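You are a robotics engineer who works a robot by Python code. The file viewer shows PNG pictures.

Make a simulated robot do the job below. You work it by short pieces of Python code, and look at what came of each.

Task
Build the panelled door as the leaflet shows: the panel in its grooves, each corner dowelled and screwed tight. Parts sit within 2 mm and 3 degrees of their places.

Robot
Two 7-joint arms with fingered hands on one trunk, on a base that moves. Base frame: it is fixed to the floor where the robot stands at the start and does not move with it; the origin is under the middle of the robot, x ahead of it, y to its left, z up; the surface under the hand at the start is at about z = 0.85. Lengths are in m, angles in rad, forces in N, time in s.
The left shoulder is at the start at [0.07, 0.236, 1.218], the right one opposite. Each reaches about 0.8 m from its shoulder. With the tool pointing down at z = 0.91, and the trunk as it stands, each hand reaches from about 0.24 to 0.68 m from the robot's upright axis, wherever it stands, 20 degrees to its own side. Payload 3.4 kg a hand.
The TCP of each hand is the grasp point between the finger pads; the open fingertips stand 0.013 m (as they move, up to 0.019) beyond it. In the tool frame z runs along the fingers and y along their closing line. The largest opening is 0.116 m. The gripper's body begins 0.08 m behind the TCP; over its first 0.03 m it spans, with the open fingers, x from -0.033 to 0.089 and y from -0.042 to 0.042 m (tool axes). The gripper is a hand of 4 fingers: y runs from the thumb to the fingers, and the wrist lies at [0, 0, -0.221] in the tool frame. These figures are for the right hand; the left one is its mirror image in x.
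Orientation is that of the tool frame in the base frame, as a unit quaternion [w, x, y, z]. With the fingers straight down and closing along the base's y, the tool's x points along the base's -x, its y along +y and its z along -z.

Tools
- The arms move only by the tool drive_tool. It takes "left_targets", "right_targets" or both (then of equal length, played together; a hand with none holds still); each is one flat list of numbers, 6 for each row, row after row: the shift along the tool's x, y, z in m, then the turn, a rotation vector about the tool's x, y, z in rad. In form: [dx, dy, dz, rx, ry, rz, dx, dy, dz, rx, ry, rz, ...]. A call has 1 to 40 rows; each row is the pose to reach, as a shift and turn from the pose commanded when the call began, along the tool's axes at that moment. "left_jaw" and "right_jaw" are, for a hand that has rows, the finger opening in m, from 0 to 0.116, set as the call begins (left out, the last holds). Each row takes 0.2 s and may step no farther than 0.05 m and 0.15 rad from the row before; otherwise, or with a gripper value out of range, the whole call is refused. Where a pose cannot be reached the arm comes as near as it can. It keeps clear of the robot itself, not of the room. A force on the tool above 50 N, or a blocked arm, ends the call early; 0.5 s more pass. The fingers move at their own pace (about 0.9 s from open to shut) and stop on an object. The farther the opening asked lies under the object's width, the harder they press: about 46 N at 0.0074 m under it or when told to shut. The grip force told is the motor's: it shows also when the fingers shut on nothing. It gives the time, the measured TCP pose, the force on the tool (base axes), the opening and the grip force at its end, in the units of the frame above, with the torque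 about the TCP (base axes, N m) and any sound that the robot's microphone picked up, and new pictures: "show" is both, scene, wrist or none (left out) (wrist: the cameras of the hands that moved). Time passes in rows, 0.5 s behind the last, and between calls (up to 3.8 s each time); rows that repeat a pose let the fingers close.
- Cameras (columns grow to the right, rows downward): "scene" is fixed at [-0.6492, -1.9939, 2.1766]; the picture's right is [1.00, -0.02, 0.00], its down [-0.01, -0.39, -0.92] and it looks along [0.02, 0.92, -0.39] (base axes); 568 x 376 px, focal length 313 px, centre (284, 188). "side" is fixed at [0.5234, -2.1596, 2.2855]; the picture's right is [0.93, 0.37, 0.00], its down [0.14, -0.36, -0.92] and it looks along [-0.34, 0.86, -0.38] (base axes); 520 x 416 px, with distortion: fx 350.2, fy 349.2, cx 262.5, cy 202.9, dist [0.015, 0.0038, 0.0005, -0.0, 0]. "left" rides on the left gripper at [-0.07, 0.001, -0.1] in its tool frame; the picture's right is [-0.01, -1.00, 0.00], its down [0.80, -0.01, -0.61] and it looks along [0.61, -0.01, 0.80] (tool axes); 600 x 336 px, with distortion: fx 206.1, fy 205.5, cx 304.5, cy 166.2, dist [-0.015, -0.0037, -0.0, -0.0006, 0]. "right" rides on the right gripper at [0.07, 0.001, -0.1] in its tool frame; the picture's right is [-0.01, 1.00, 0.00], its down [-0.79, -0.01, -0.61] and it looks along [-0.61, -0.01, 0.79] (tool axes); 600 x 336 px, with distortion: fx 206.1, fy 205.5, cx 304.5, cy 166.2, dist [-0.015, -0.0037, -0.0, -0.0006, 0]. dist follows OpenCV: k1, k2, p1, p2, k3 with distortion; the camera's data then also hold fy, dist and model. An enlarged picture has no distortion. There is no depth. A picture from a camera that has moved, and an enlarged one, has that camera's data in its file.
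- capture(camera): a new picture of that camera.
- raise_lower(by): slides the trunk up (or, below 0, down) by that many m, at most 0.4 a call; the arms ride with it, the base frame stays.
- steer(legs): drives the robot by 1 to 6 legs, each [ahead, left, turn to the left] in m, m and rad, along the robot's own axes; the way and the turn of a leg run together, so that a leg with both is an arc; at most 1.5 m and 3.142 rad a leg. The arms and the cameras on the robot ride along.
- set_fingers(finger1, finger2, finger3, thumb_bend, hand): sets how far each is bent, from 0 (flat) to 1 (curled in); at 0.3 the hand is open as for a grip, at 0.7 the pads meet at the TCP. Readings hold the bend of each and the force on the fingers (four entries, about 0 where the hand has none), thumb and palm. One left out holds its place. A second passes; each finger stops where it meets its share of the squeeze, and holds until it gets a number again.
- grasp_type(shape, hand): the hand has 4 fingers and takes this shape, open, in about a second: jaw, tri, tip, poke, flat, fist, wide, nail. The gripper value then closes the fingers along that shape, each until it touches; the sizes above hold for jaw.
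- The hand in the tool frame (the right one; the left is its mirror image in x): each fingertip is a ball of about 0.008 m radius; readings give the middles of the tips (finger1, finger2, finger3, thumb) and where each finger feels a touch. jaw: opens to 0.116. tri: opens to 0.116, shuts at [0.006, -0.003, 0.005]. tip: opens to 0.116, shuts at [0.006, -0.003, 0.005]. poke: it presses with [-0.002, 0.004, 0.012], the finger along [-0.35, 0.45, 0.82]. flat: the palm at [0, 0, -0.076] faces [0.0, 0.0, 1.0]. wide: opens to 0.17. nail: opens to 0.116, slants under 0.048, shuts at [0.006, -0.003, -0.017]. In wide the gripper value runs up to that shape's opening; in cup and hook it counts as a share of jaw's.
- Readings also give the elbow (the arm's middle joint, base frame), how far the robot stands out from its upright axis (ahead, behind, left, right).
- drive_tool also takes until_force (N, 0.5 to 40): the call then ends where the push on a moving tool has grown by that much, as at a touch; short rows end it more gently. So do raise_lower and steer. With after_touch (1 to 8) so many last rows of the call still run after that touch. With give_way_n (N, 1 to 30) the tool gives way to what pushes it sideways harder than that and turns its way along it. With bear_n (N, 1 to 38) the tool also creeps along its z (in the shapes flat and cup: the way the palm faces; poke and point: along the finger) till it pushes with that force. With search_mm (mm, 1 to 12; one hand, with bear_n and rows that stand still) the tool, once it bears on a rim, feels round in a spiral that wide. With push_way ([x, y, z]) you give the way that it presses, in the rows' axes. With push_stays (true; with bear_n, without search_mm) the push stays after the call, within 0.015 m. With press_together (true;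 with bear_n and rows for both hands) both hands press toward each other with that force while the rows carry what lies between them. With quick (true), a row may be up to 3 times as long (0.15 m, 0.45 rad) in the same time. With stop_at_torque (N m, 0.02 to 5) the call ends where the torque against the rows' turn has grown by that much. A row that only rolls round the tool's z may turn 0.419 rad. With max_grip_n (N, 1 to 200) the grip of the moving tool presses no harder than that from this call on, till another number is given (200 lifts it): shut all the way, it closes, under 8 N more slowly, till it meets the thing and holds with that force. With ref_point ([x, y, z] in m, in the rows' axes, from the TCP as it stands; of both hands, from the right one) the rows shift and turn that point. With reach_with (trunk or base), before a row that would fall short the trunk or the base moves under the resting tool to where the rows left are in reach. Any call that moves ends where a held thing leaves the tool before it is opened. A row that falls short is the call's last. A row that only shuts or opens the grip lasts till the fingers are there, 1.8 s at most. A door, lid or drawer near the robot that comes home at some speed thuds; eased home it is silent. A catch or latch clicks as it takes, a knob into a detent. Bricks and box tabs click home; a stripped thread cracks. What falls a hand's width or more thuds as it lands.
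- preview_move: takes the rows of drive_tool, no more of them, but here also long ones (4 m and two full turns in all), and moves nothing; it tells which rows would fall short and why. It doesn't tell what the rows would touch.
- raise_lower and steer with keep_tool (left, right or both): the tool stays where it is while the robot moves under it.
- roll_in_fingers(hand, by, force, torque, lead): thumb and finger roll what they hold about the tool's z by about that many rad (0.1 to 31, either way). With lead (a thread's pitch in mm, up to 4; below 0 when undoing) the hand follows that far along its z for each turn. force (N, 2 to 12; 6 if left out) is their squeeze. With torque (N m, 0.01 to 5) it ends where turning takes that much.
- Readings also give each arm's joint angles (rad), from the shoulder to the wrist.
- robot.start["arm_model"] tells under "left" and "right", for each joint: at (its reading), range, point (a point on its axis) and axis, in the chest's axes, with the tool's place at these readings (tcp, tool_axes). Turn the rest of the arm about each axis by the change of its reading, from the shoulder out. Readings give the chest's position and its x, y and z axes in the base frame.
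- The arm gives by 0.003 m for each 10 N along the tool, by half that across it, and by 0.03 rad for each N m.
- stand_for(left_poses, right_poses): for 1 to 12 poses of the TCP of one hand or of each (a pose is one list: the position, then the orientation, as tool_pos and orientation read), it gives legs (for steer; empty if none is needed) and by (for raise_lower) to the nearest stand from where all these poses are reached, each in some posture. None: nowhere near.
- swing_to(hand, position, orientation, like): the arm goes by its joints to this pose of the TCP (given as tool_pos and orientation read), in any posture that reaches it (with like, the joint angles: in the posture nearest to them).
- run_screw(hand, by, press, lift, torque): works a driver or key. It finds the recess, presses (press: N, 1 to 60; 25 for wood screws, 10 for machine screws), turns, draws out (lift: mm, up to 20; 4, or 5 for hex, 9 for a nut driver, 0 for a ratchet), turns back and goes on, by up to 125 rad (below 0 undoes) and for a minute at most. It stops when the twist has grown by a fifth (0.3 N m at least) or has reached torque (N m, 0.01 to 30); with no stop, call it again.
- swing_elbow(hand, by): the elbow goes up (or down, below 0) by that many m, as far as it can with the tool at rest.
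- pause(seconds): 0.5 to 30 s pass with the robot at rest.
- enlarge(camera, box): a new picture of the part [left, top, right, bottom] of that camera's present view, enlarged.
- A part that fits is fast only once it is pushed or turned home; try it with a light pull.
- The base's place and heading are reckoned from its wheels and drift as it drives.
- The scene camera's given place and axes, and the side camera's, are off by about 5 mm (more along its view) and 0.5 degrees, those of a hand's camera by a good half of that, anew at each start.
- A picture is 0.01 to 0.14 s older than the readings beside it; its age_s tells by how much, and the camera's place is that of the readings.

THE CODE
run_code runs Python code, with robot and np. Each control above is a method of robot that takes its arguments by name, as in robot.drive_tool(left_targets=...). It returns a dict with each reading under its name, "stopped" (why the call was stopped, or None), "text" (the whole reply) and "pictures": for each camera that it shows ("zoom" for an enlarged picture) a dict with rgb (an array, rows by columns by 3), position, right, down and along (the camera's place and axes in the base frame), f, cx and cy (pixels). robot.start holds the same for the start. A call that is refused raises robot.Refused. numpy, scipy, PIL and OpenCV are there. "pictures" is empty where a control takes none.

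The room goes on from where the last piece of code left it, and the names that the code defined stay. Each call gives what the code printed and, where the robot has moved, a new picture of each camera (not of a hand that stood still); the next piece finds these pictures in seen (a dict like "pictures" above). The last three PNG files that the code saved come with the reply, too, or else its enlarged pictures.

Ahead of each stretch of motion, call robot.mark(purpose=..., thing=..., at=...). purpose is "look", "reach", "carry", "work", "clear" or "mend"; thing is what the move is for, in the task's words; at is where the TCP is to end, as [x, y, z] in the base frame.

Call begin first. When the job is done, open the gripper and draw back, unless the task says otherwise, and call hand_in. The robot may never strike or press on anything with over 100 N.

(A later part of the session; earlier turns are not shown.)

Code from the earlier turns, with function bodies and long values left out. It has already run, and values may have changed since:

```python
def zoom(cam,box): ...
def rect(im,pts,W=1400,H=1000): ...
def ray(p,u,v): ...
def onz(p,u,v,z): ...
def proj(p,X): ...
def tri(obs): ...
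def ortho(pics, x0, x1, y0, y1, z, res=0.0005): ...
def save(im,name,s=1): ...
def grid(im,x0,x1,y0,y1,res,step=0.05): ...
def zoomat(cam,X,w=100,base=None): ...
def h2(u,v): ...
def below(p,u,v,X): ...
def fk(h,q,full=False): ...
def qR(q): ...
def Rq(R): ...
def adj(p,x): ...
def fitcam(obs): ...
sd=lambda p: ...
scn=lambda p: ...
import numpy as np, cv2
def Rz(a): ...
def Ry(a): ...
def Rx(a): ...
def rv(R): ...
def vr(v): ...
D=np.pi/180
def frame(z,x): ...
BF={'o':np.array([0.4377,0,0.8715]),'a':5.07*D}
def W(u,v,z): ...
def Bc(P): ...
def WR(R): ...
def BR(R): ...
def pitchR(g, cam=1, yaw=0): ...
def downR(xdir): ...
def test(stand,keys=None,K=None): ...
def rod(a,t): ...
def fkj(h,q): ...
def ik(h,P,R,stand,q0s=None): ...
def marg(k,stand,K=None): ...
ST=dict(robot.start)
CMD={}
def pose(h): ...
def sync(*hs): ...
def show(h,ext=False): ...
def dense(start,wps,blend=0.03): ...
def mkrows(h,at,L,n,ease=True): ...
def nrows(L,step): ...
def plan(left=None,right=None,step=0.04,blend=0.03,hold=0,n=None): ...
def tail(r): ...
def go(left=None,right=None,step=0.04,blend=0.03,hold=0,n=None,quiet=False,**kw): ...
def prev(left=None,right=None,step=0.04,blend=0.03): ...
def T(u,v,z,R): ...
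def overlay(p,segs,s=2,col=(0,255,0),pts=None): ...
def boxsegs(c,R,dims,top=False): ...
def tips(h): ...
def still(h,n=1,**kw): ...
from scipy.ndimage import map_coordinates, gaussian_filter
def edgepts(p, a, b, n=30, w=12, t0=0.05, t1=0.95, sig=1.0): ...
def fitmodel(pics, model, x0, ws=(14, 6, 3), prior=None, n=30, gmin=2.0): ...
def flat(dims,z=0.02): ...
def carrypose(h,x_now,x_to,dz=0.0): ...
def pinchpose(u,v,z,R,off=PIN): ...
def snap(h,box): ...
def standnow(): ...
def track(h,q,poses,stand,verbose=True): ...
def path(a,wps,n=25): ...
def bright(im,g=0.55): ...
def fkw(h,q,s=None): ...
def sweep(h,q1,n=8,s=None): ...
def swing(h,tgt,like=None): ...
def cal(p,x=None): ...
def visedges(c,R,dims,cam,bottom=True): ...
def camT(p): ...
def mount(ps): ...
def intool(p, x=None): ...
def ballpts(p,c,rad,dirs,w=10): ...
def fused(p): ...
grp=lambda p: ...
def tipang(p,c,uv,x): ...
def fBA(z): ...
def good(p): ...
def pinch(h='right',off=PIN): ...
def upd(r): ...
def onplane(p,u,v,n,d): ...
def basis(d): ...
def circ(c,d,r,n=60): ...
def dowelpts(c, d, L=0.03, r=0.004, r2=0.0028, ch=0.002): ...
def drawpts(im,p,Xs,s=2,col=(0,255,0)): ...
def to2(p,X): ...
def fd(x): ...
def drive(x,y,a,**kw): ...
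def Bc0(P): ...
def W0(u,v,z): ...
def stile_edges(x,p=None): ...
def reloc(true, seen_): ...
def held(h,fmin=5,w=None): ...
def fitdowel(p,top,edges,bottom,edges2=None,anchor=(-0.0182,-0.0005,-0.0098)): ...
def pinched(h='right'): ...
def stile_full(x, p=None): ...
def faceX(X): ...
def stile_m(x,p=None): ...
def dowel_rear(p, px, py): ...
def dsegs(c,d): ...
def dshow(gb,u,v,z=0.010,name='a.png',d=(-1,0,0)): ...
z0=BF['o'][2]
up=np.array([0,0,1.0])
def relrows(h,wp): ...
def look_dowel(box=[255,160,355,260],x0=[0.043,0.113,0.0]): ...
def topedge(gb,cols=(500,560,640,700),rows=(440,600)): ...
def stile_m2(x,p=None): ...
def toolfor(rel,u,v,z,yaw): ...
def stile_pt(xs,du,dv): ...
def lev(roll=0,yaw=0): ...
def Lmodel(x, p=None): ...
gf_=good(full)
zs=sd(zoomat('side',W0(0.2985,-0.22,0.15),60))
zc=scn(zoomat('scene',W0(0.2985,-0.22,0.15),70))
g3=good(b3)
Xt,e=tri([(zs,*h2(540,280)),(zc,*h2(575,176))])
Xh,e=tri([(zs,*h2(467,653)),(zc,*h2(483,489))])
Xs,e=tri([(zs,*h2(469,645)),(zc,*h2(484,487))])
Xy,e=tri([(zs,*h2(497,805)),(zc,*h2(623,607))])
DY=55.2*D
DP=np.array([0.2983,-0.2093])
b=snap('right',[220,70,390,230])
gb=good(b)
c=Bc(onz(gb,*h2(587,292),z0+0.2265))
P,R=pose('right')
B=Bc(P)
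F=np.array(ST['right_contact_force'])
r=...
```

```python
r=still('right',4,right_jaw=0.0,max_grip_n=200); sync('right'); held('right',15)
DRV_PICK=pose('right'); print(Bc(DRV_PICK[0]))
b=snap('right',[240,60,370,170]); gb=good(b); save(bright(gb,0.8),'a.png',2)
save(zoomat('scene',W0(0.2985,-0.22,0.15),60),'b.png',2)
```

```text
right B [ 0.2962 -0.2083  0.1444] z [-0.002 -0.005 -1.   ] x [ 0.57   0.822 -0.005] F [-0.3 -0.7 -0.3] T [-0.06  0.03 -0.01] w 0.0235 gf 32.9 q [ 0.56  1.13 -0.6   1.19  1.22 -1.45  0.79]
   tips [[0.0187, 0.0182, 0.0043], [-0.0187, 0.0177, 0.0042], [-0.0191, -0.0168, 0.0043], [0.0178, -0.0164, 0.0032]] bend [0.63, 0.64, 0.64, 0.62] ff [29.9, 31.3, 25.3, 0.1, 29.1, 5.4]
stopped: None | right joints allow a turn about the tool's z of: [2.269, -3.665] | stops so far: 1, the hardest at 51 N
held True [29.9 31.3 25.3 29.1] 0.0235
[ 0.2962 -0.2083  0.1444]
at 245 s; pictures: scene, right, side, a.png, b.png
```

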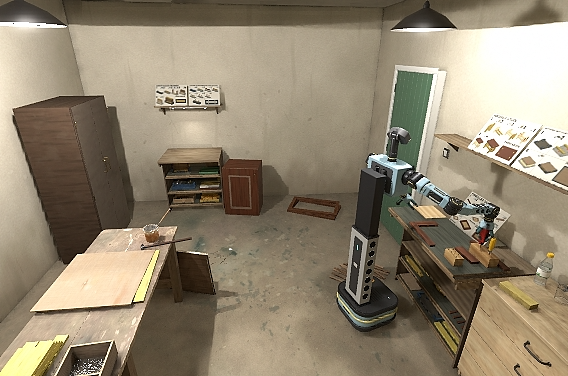

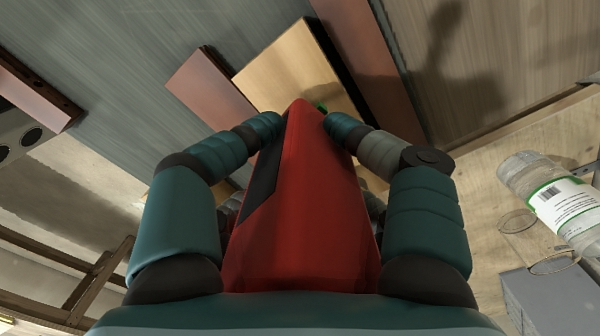

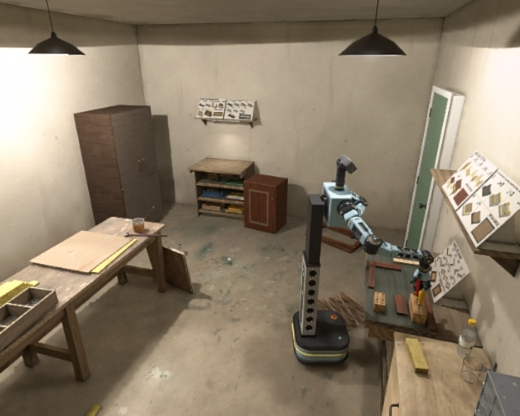

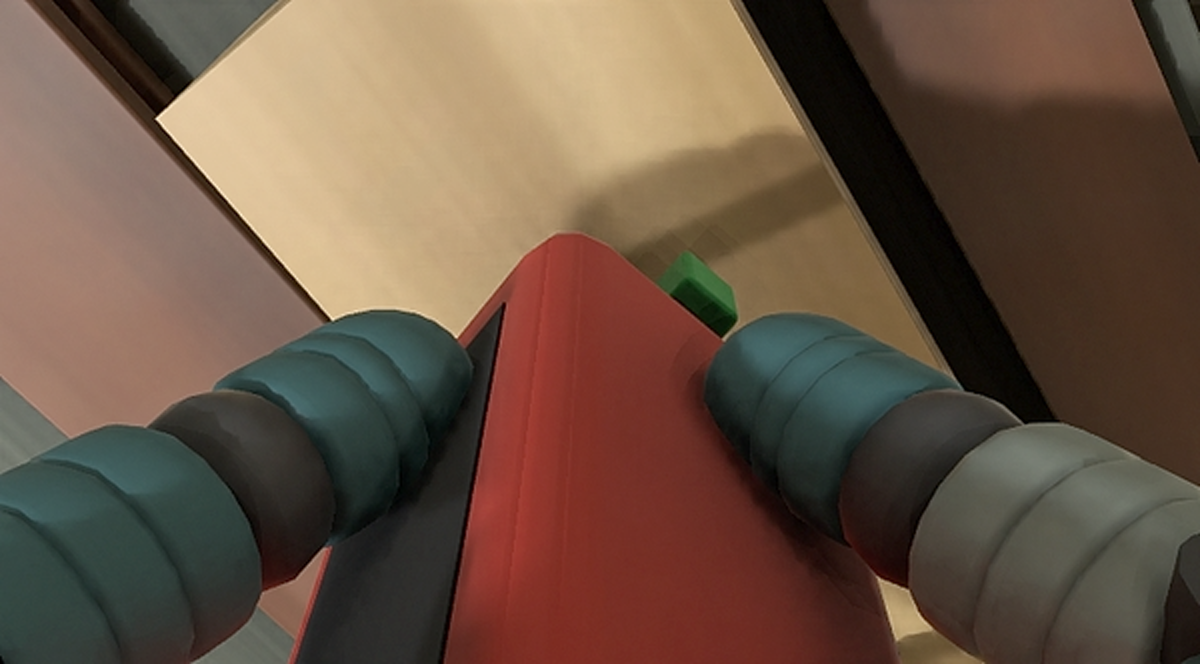

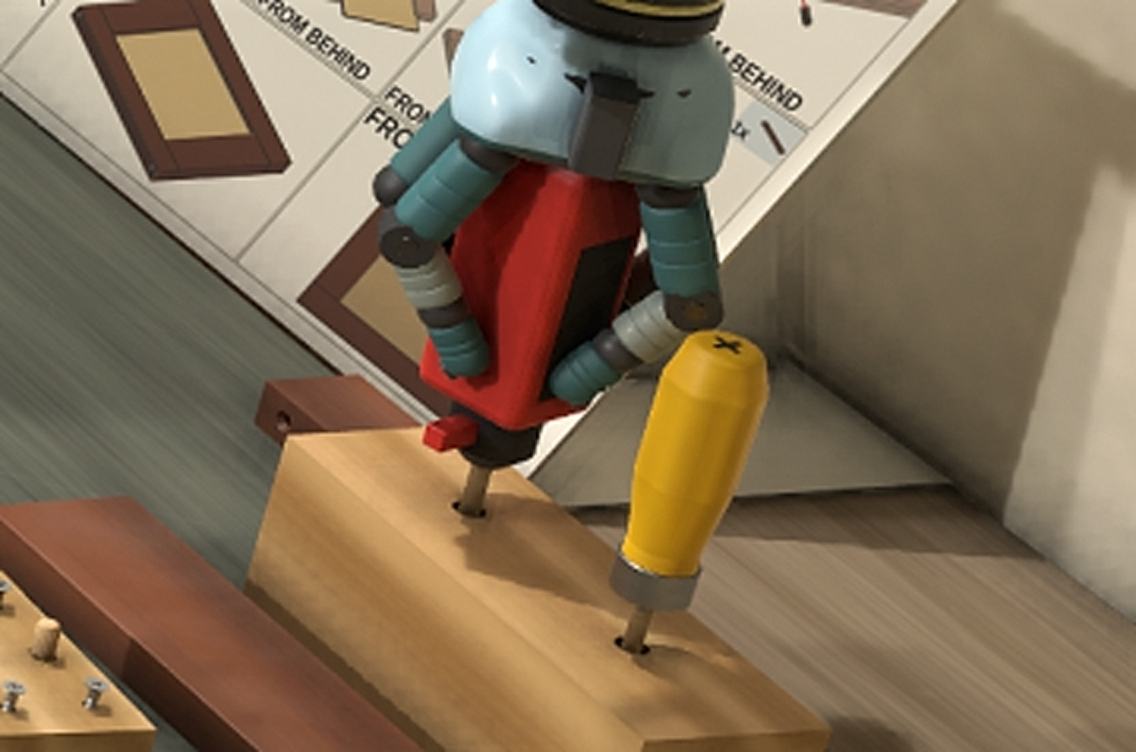

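```python
robot.mark(purpose='carry',thing='driver to the first screw',at=list(W(0.067,-0.234,0.23)))
P,R=CMD['right']
r=go(right=[(P+0.088*up,R),T(0.067,-0.234,0.235,downR(DY))],step=0.025,blend=0.012)
show('right',1); held('right',15)
b=snap('right',[240,40,370,150]); gb=good(b); save(bright(gb,0.8),'a.png',2)
zs=sd(zoomat('side',W0(0.067,-0.234,0.12),45)); save(zs,'b.png',2)
zc=scn(zoomat('scene',W0(0.067,-0.234,0.12),55)); save(zc,'c.png',2)
```

```text
right B [ 0.0681 -0.2334  0.235 ] z [ 0.003  0.003 -1.   ] x [0.576 0.818 0.004] F [-0.1 -0.5 -3.2] T [0.   0.03 0.01] w 0.0234 gf 45.8 q [ 0.47  2.3  -1.16  2.22  1.89 -0.8   0.85]
   err mm [1.1 0.6 0. ] rot [ 0.003 -0.003 -0.006]
stopped: None | right joints allow a turn about the tool's z of: [2.618, -3.84] | stops so far: 1, the hardest at 51 N
right B [ 0.0681 -0.2334  0.235 ] z [ 0.003  0.003 -1.   ] x [0.576 0.818 0.004] F [-0.1 -0.5 -3.2] T [0.   0.03 0.01] w 0.0234 gf 45.8 q [ 0.47  2.3  -1.16  2.22  1.89 -0.8   0.85]
   tips [[0.0195, 0.0171, 0.0038], [-0.0184, 0.0155, 0.0037], [-0.019, -0.0164, 0.0034], [0.0213, -0.0159, 0.0029]] bend [0.64, 0.65, 0.65, 0.62] ff [54.7, 54.5, 51.8, 0.1, 53.6, 6.1]
held True [54.7 54.5 51.8 53.6] 0.0234
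at 248 s; pictures: scene, right, side, a.png, b.png, c.png
```

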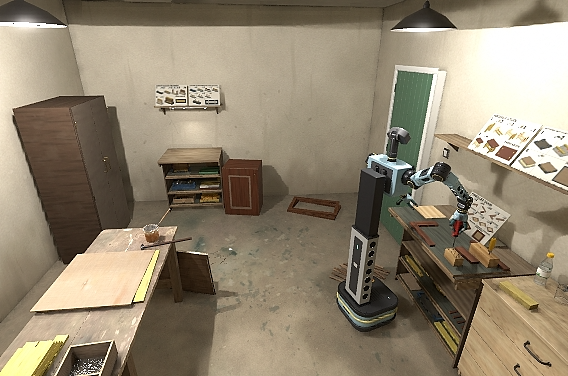

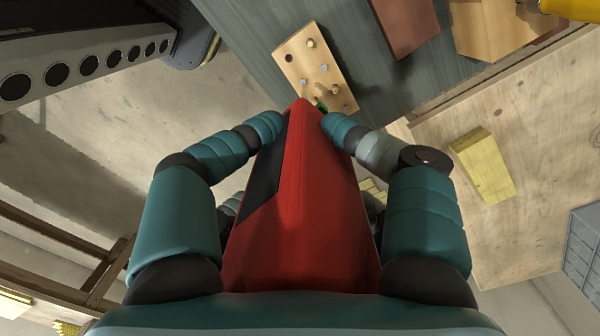

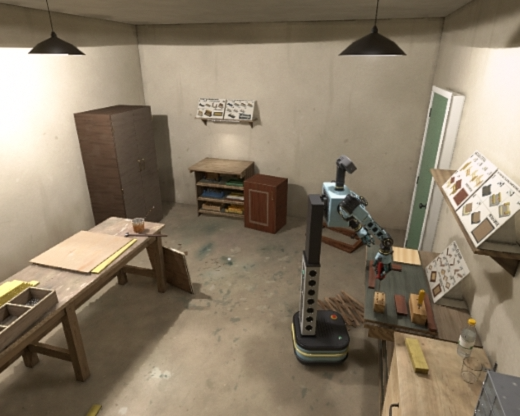

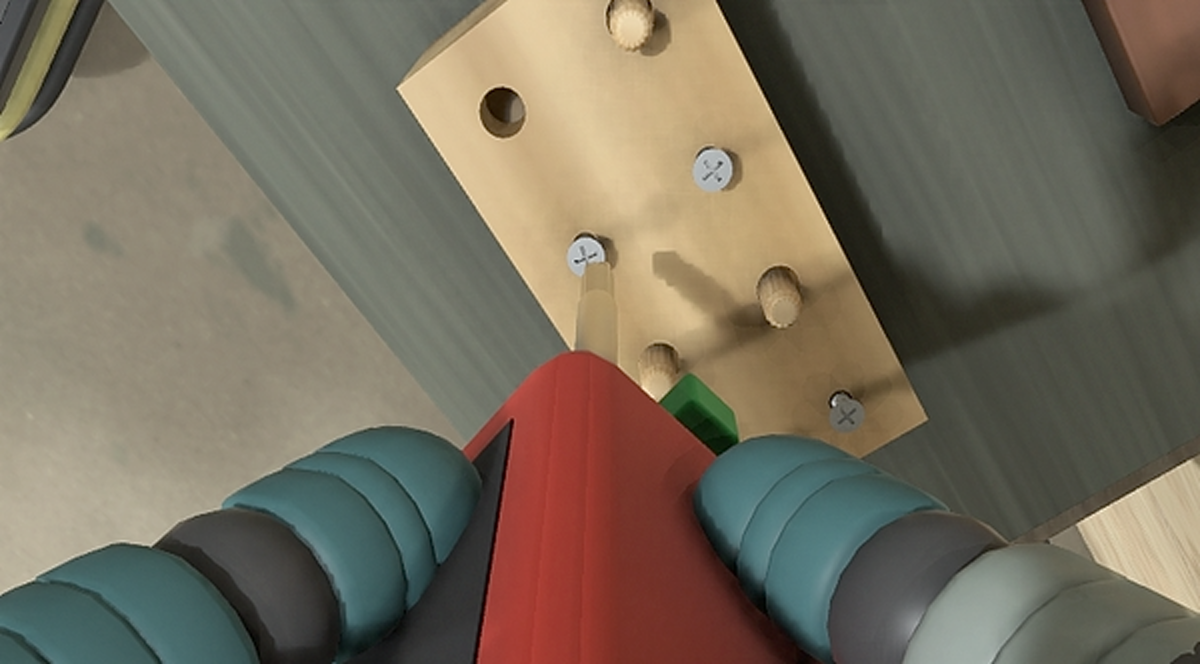

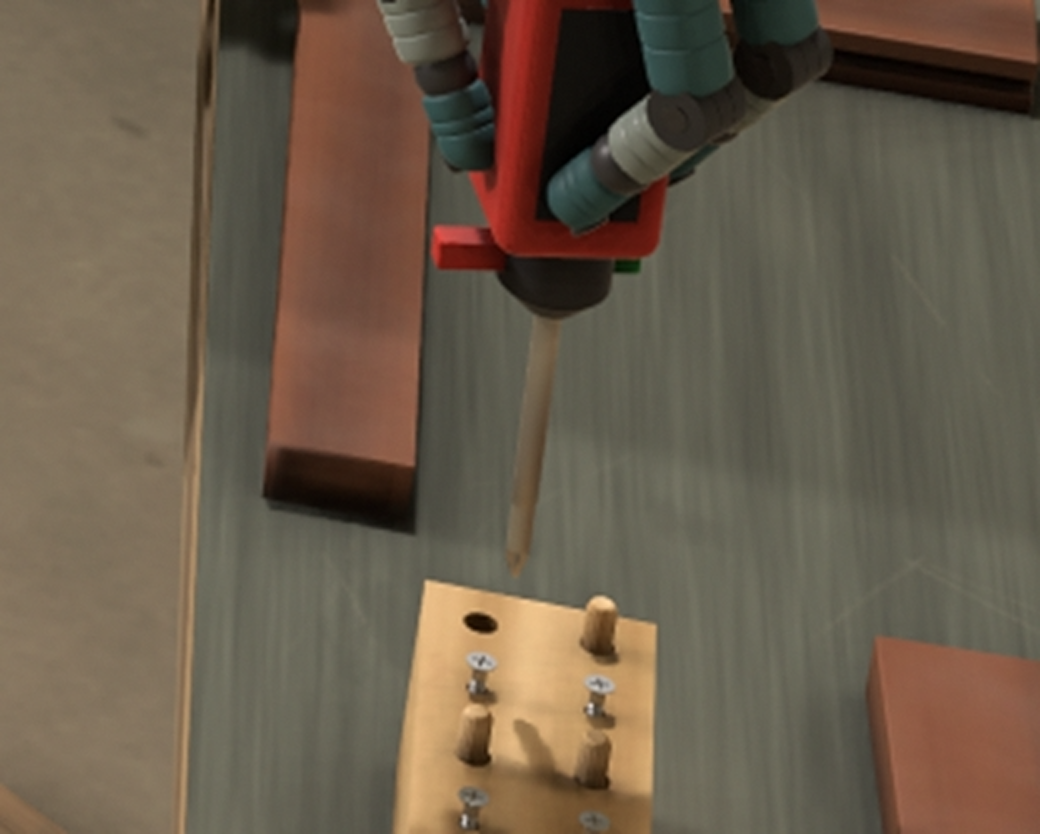

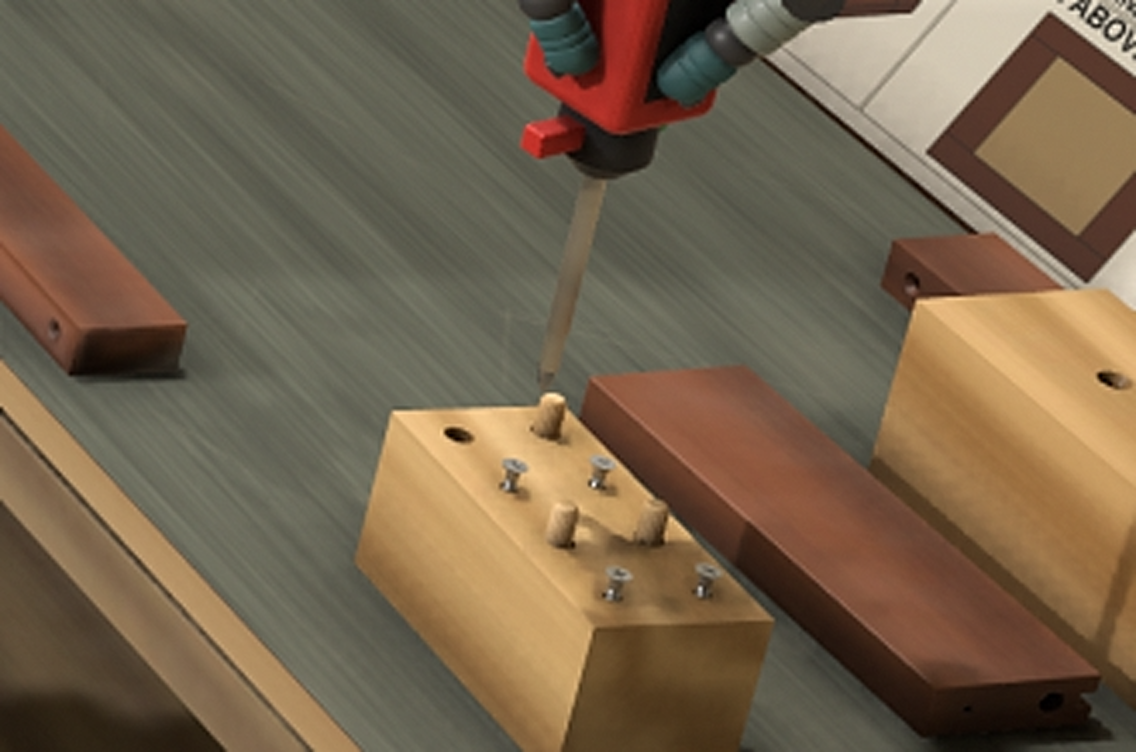

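```python
b=snap('right',[285,70,335,100]); gb=good(b); save(bright(gb,0.9),'a.png',2)
zs=sd(zoomat('side',W0(0.068,-0.234,0.085),20)); save(zs,'b.png',2)
zc=scn(zoomat('scene',W0(0.068,-0.234,0.085),24)); save(zc,'c.png',2)
```

```text
at 248 s; pictures: a.png, b.png, c.png
```

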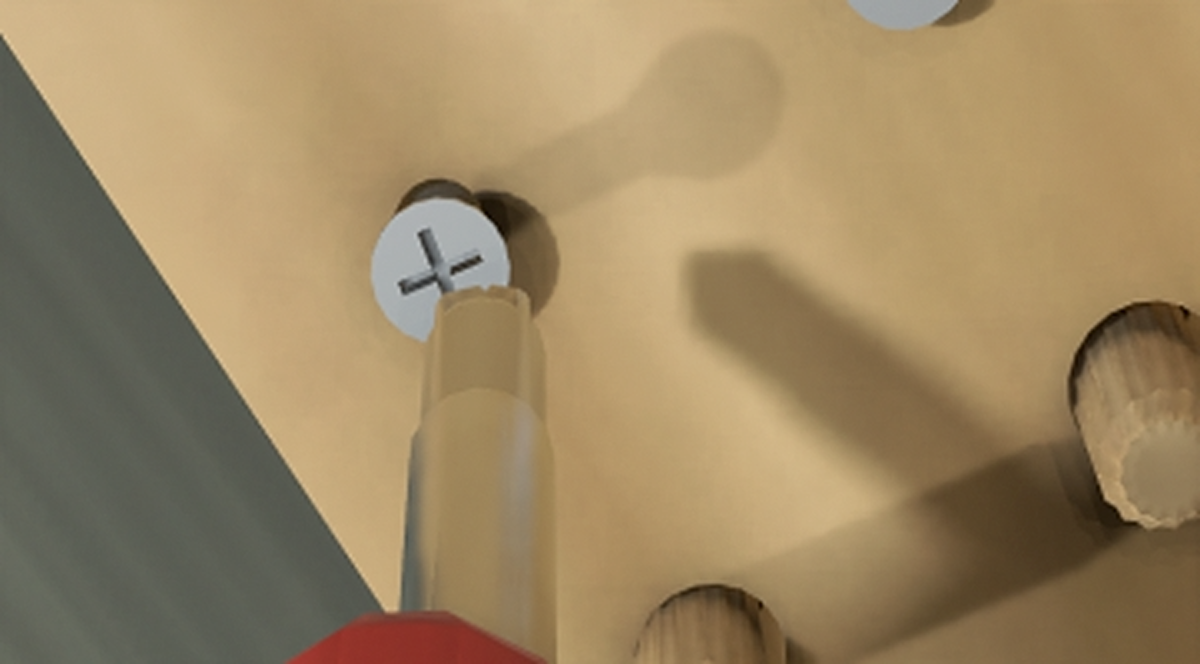

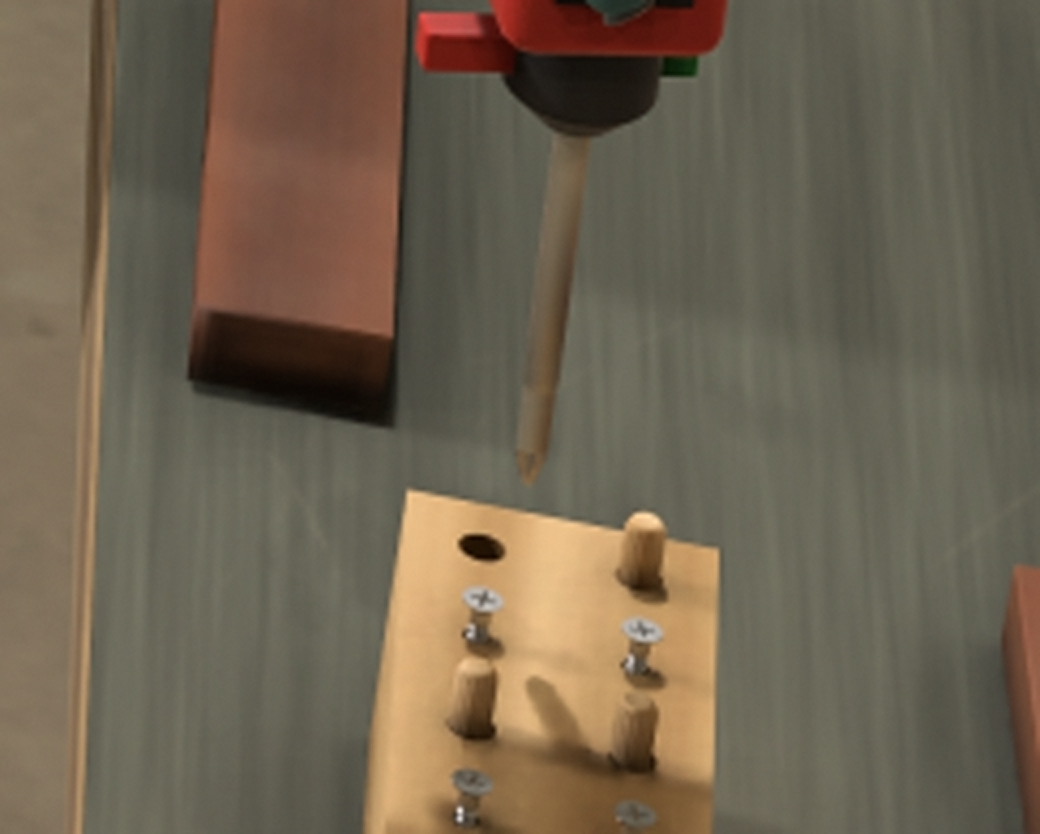

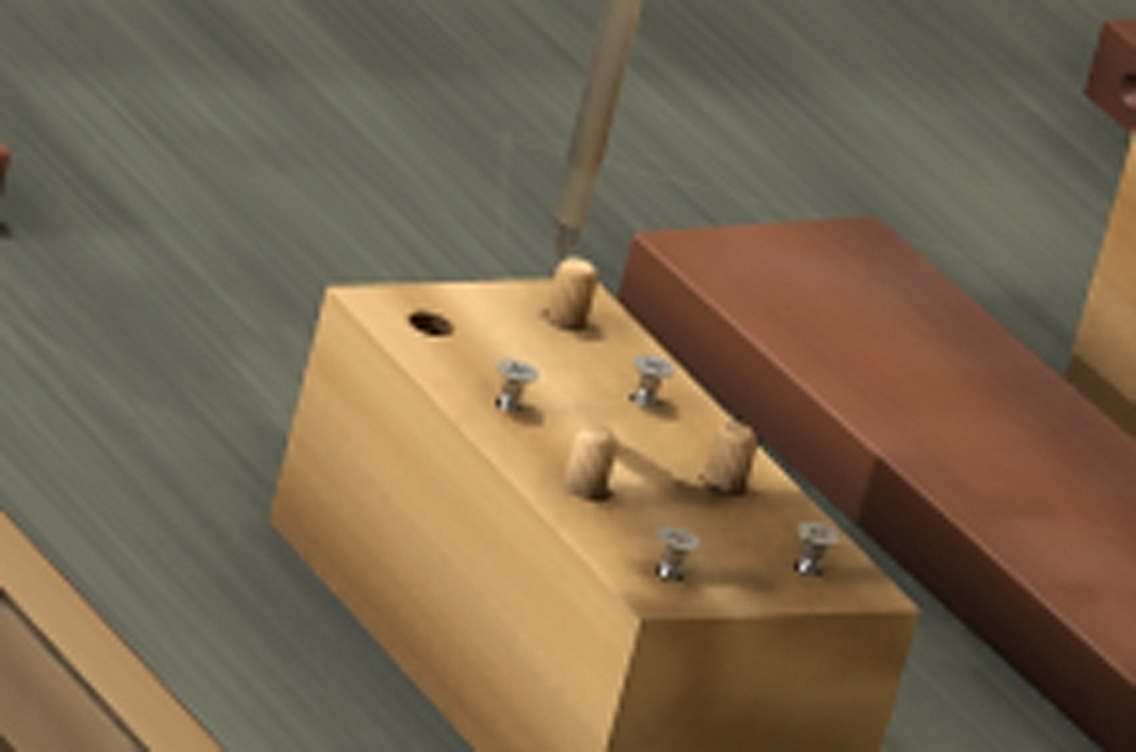

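```python
def shiftcam(p,px,X):
    # move the principal point so that X projects onto px
    q=dict(p); d=np.array(px)-proj(p,X); q['cx']=p['cx']+d[0]; q['cy']=p['cy']+d[1]; return q
S=onz(gb,*h2(441,270),z0+0.070); print('screw',Bc(S))
zs2=shiftcam(zs,h2(483,599),S); zc2=shiftcam(zc,h2(518,371),S)
Xt,e=tri([(gb,*h2(485,310)),(zs2,*h2(527,485)),(zc2,*h2(564,258))]); print('tip',Bc(Xt),e)
P,R=pose('right'); TIP=R.T@(Xt-P); print('tip in tool',TIP)
print('cam resid', np.array(h2(483,599))-proj(zs,S), np.array(h2(518,371))-proj(zc,S))
```

```text
screw [ 0.068  -0.2319  0.07  ]
tip [ 0.0734 -0.2295  0.0966] [np.float64(0.0004931834449648227), np.float64(0.00012592874075727435), np.float64(0.0005526263942464547)]
tip in tool [0.0056 0.002  0.1384]
cam resid [-13.7163   6.6472] [-2.3889  8.3551]
at 248 s; pictures: none, as the robot has not moved
```

```python
def lineplane(p,a,b):
    o,d1=ray(p,*a); _,d2=ray(p,*b); n=np.cross(d1,d2); return n/np.linalg.norm(n),o
def shaftline(p,A,B_,w=14):
    # centre line of a light/dark bar between 2x pixels A and B_
    im=gaussian_filter(p['rgb'].astype(float),(0.8,0.8,0)); A=np.array(h2(*A)); B_=np.array(h2(*B_)); d=(B_-A)/np.linalg.norm(B_-A); n=np.array([-d[1],d[0]]); s=np.arange(-w,w+.01,0.25); C=[]
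    for t in np.linspace(0,1,25):
        q=A+(B_-A)*t+s[:,None]*n; pr=np.stack([map_coordinates(im[...,c],[q[:,1],q[:,0]],order=1) for c in range(3)],1)
        v=(pr[:,0]-pr[:,1]); v=v-np.median(np.r_[v[:8],v[-8:]]); v=(v>0.4*v.max())*1.0
        C.append(A+(B_-A)*t+n*(s@v)/v.sum())
    C=np.array(C); m=C.mean(0); dd=np.linalg.svd(C-m)[2][0]; L=np.linalg.norm(B_-A)/2
    return m-dd*L,m+dd*L
n1,o1=lineplane(zs2,*shaftline(zs,(569,150),(533,440),w=16)); n2,o2=lineplane(zc2,*shaftline(zc,(621,10),(573,215),w=16))
n3,o3=lineplane(gb,h2(484,337),h2(479,610))
for N in ([n1,n2],[n1,n3],[n1,n2,n3]):
    d=np.linalg.svd(np.array(N))[2][-1]; d=d*np.sign(-d[2]); print('bench',(d@Rz(BF['a'])).round(3),'tool',(R.T@d).round(3))
pt=intool(snap('right',[220,60,390,300]))
def drvmodel(x,p=None):
    Rr=Rx(x[2])@Ry(x[3])@Rz(x[4]); c=np.array([x[0],x[1],0.005]); return [(c+Rr@[a,b,-0.07],c+Rr@[a,b,0.03]) for a,b in [(0.0276,0),(0.003,0.0266),(0.003,-0.0266)]]+[(c+Rr@[0,0,0.03],c+Rr@[0,0,0.133])]
save(overlay(pt,drvmodel([0,0,0,0,0]),2),'a.png')
```

```text
bench [ 0.023  0.015 -1.   ] tool [0.021 0.01  1.   ]
bench [ 0.024  0.024 -0.999] tool [0.029 0.006 1.   ]
bench [ 0.024  0.018 -1.   ] tool [0.024 0.008 1.   ]
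at 248 s; pictures: a.png
```

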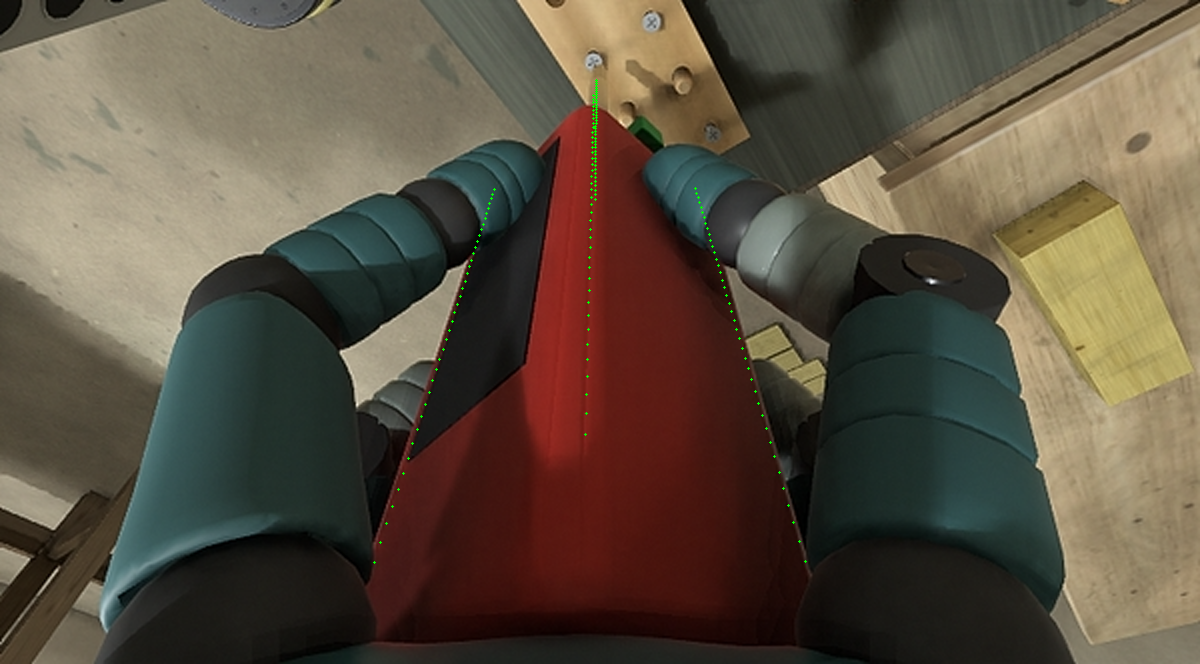

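```python
DAX=np.array([0.024,0.008,1.0]); DAX/=np.linalg.norm(DAX)
sync('right'); P,R=pose('right'); dlt=S+0.005*up-(P+R@TIP); dB=dlt@Rz(BF['a']); print(dB)
robot.mark(purpose='reach',thing='first screw',at=list(P+dlt))
r=upd(robot.drive_tool(right_targets=relrows('right',[(dB[0]*.7,dB[1]*.7,dB[2]*.5),tuple(dB),tuple(dB)]))); sync('right'); show('right',1)
P,R=pose('right'); print('tip - screw',((P+R@TIP-S)@Rz(BF['a'])*1000).round(1))
b=snap('right',[285,70,335,100]); gb=good(b); save(overlay(gb,[],2,pts=[P+R@TIP,S]),'a.png')
zs=sd(zoomat('side',W0(0.068,-0.234,0.085),20)); save(zs,'b.png',2)
zc=scn(zoomat('scene',W0(0.068,-0.234,0.085),24)); save(zc,'c.png',2)
```

```text
[-0.0053 -0.0024 -0.0216]
right B [ 0.061  -0.2354  0.2138] z [ 0.003  0.003 -1.   ] x [0.578 0.816 0.004] F [ 1.1 -0.2 -2.6] T [ 0.01  0.03 -0.02] w 0.0234 gf 46.2 q [ 0.44  2.26 -1.2   2.21  1.83 -0.73  0.88]
   tips [[0.0195, 0.0171, 0.0038], [-0.0184, 0.0155, 0.0037], [-0.019, -0.0164, 0.0034], [0.0213, -0.0159, 0.0029]] bend [0.64, 0.65, 0.65, 0.62] ff [54.7, 55.8, 54.0, 0.0, 55.3, 6.0]
tip - screw [-1.7  0.4  5.4]
at 250 s; pictures: scene, right, side, a.png, b.png, c.png
```

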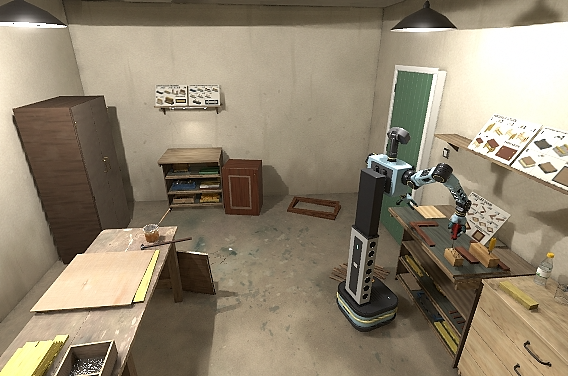

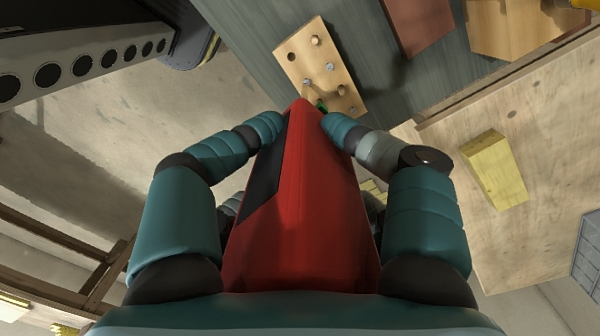

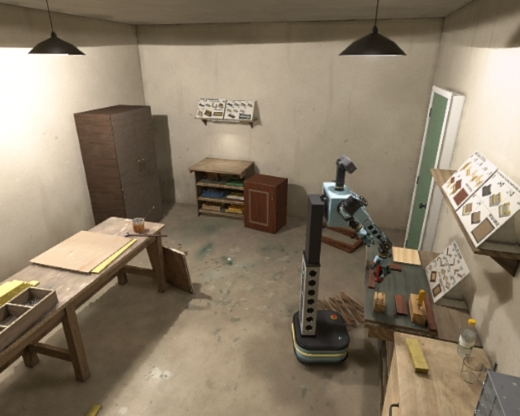

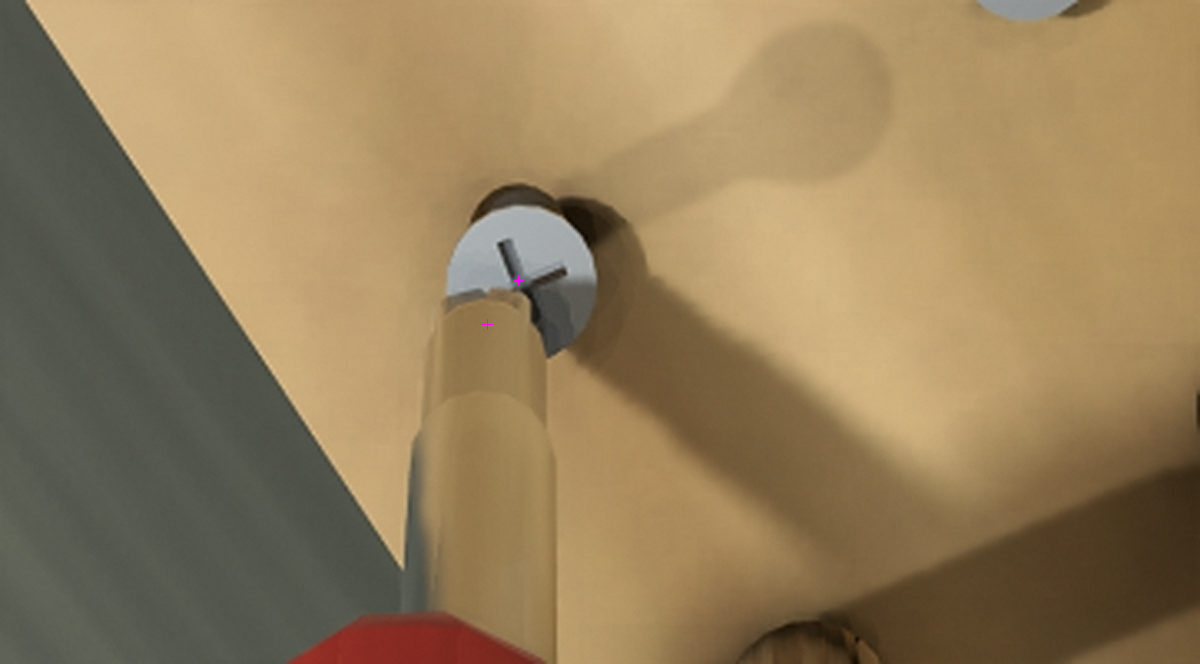

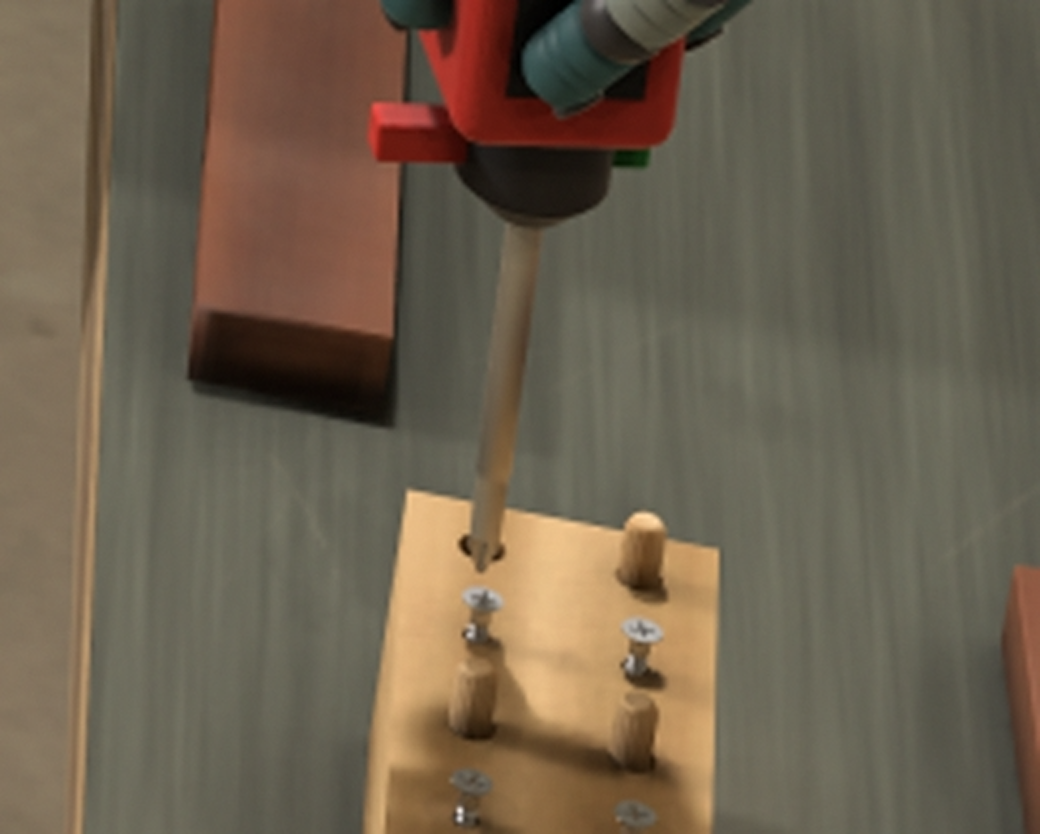

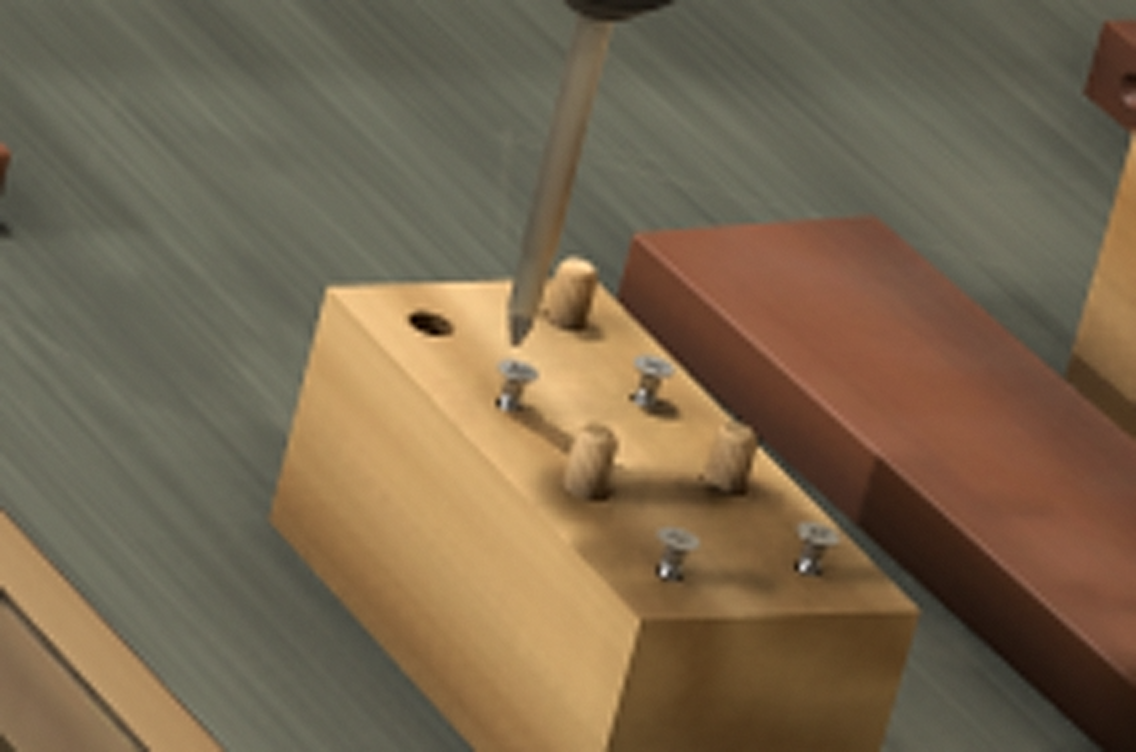

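```python
robot.mark(purpose='work',thing='pick up the first screw on the bit',at=list(pose('right')[0]+0.012*up))
r=upd(robot.drive_tool(right_targets=relrows('right',[(0.0015,-0.0005,-0.001)]))); sync('right')
P,R=pose('right'); e=((P+R@TIP-S)@Rz(BF['a'])*1000); print('tip - screw',e.round(1))
assert np.hypot(e[0],e[1])<1.8
r=upd(robot.run_screw(hand='right',by=6.3,press=6,lift=20)); sync('right'); show('right',1); print(tail(r))
P,R=pose('right'); print('tip - screw',((P+R@TIP-S)@Rz(BF['a'])*1000).round(1))
b=snap('right',[285,62,335,100]); gb=good(b); save(overlay(gb,[],2,pts=[P+R@TIP,S]),'a.png')
zs=sd(zoomat('side',W0(0.068,-0.234,0.085),20)); save(zs,'b.png',2)
zc=scn(zoomat('scene',W0(0.068,-0.234,0.085),24)); save(zc,'c.png',2)
```

```text
tip - screw [1.4 0.1 3.6]
right B [ 0.0651 -0.2364  0.2265] z [-0.006 -0.001 -1.   ] x [ 0.578  0.816 -0.004] F [-0.2 -0.9 -3.3] T [ 0.    0.   -0.01] w 0.0229 gf 45.8 q [ 0.46  2.28 -1.17  2.21  1.86 -0.78  0.86]
   tips [[0.0183, 0.0186, 0.0039], [-0.0191, 0.0155, 0.0036], [-0.019, -0.0164, 0.0034], [0.0207, -0.0148, 0.0025]] bend [0.64, 0.65, 0.65, 0.63] ff [56.5, 55.5, 47.5, 0.1, 49.1, 6.5]
stops so far: 1, the hardest at 51 N | turned: 0.0
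tip - screw [ 1.  -1.2 18.1]
at 276 s; pictures: scene, right, side, a.png, b.png, c.png
```

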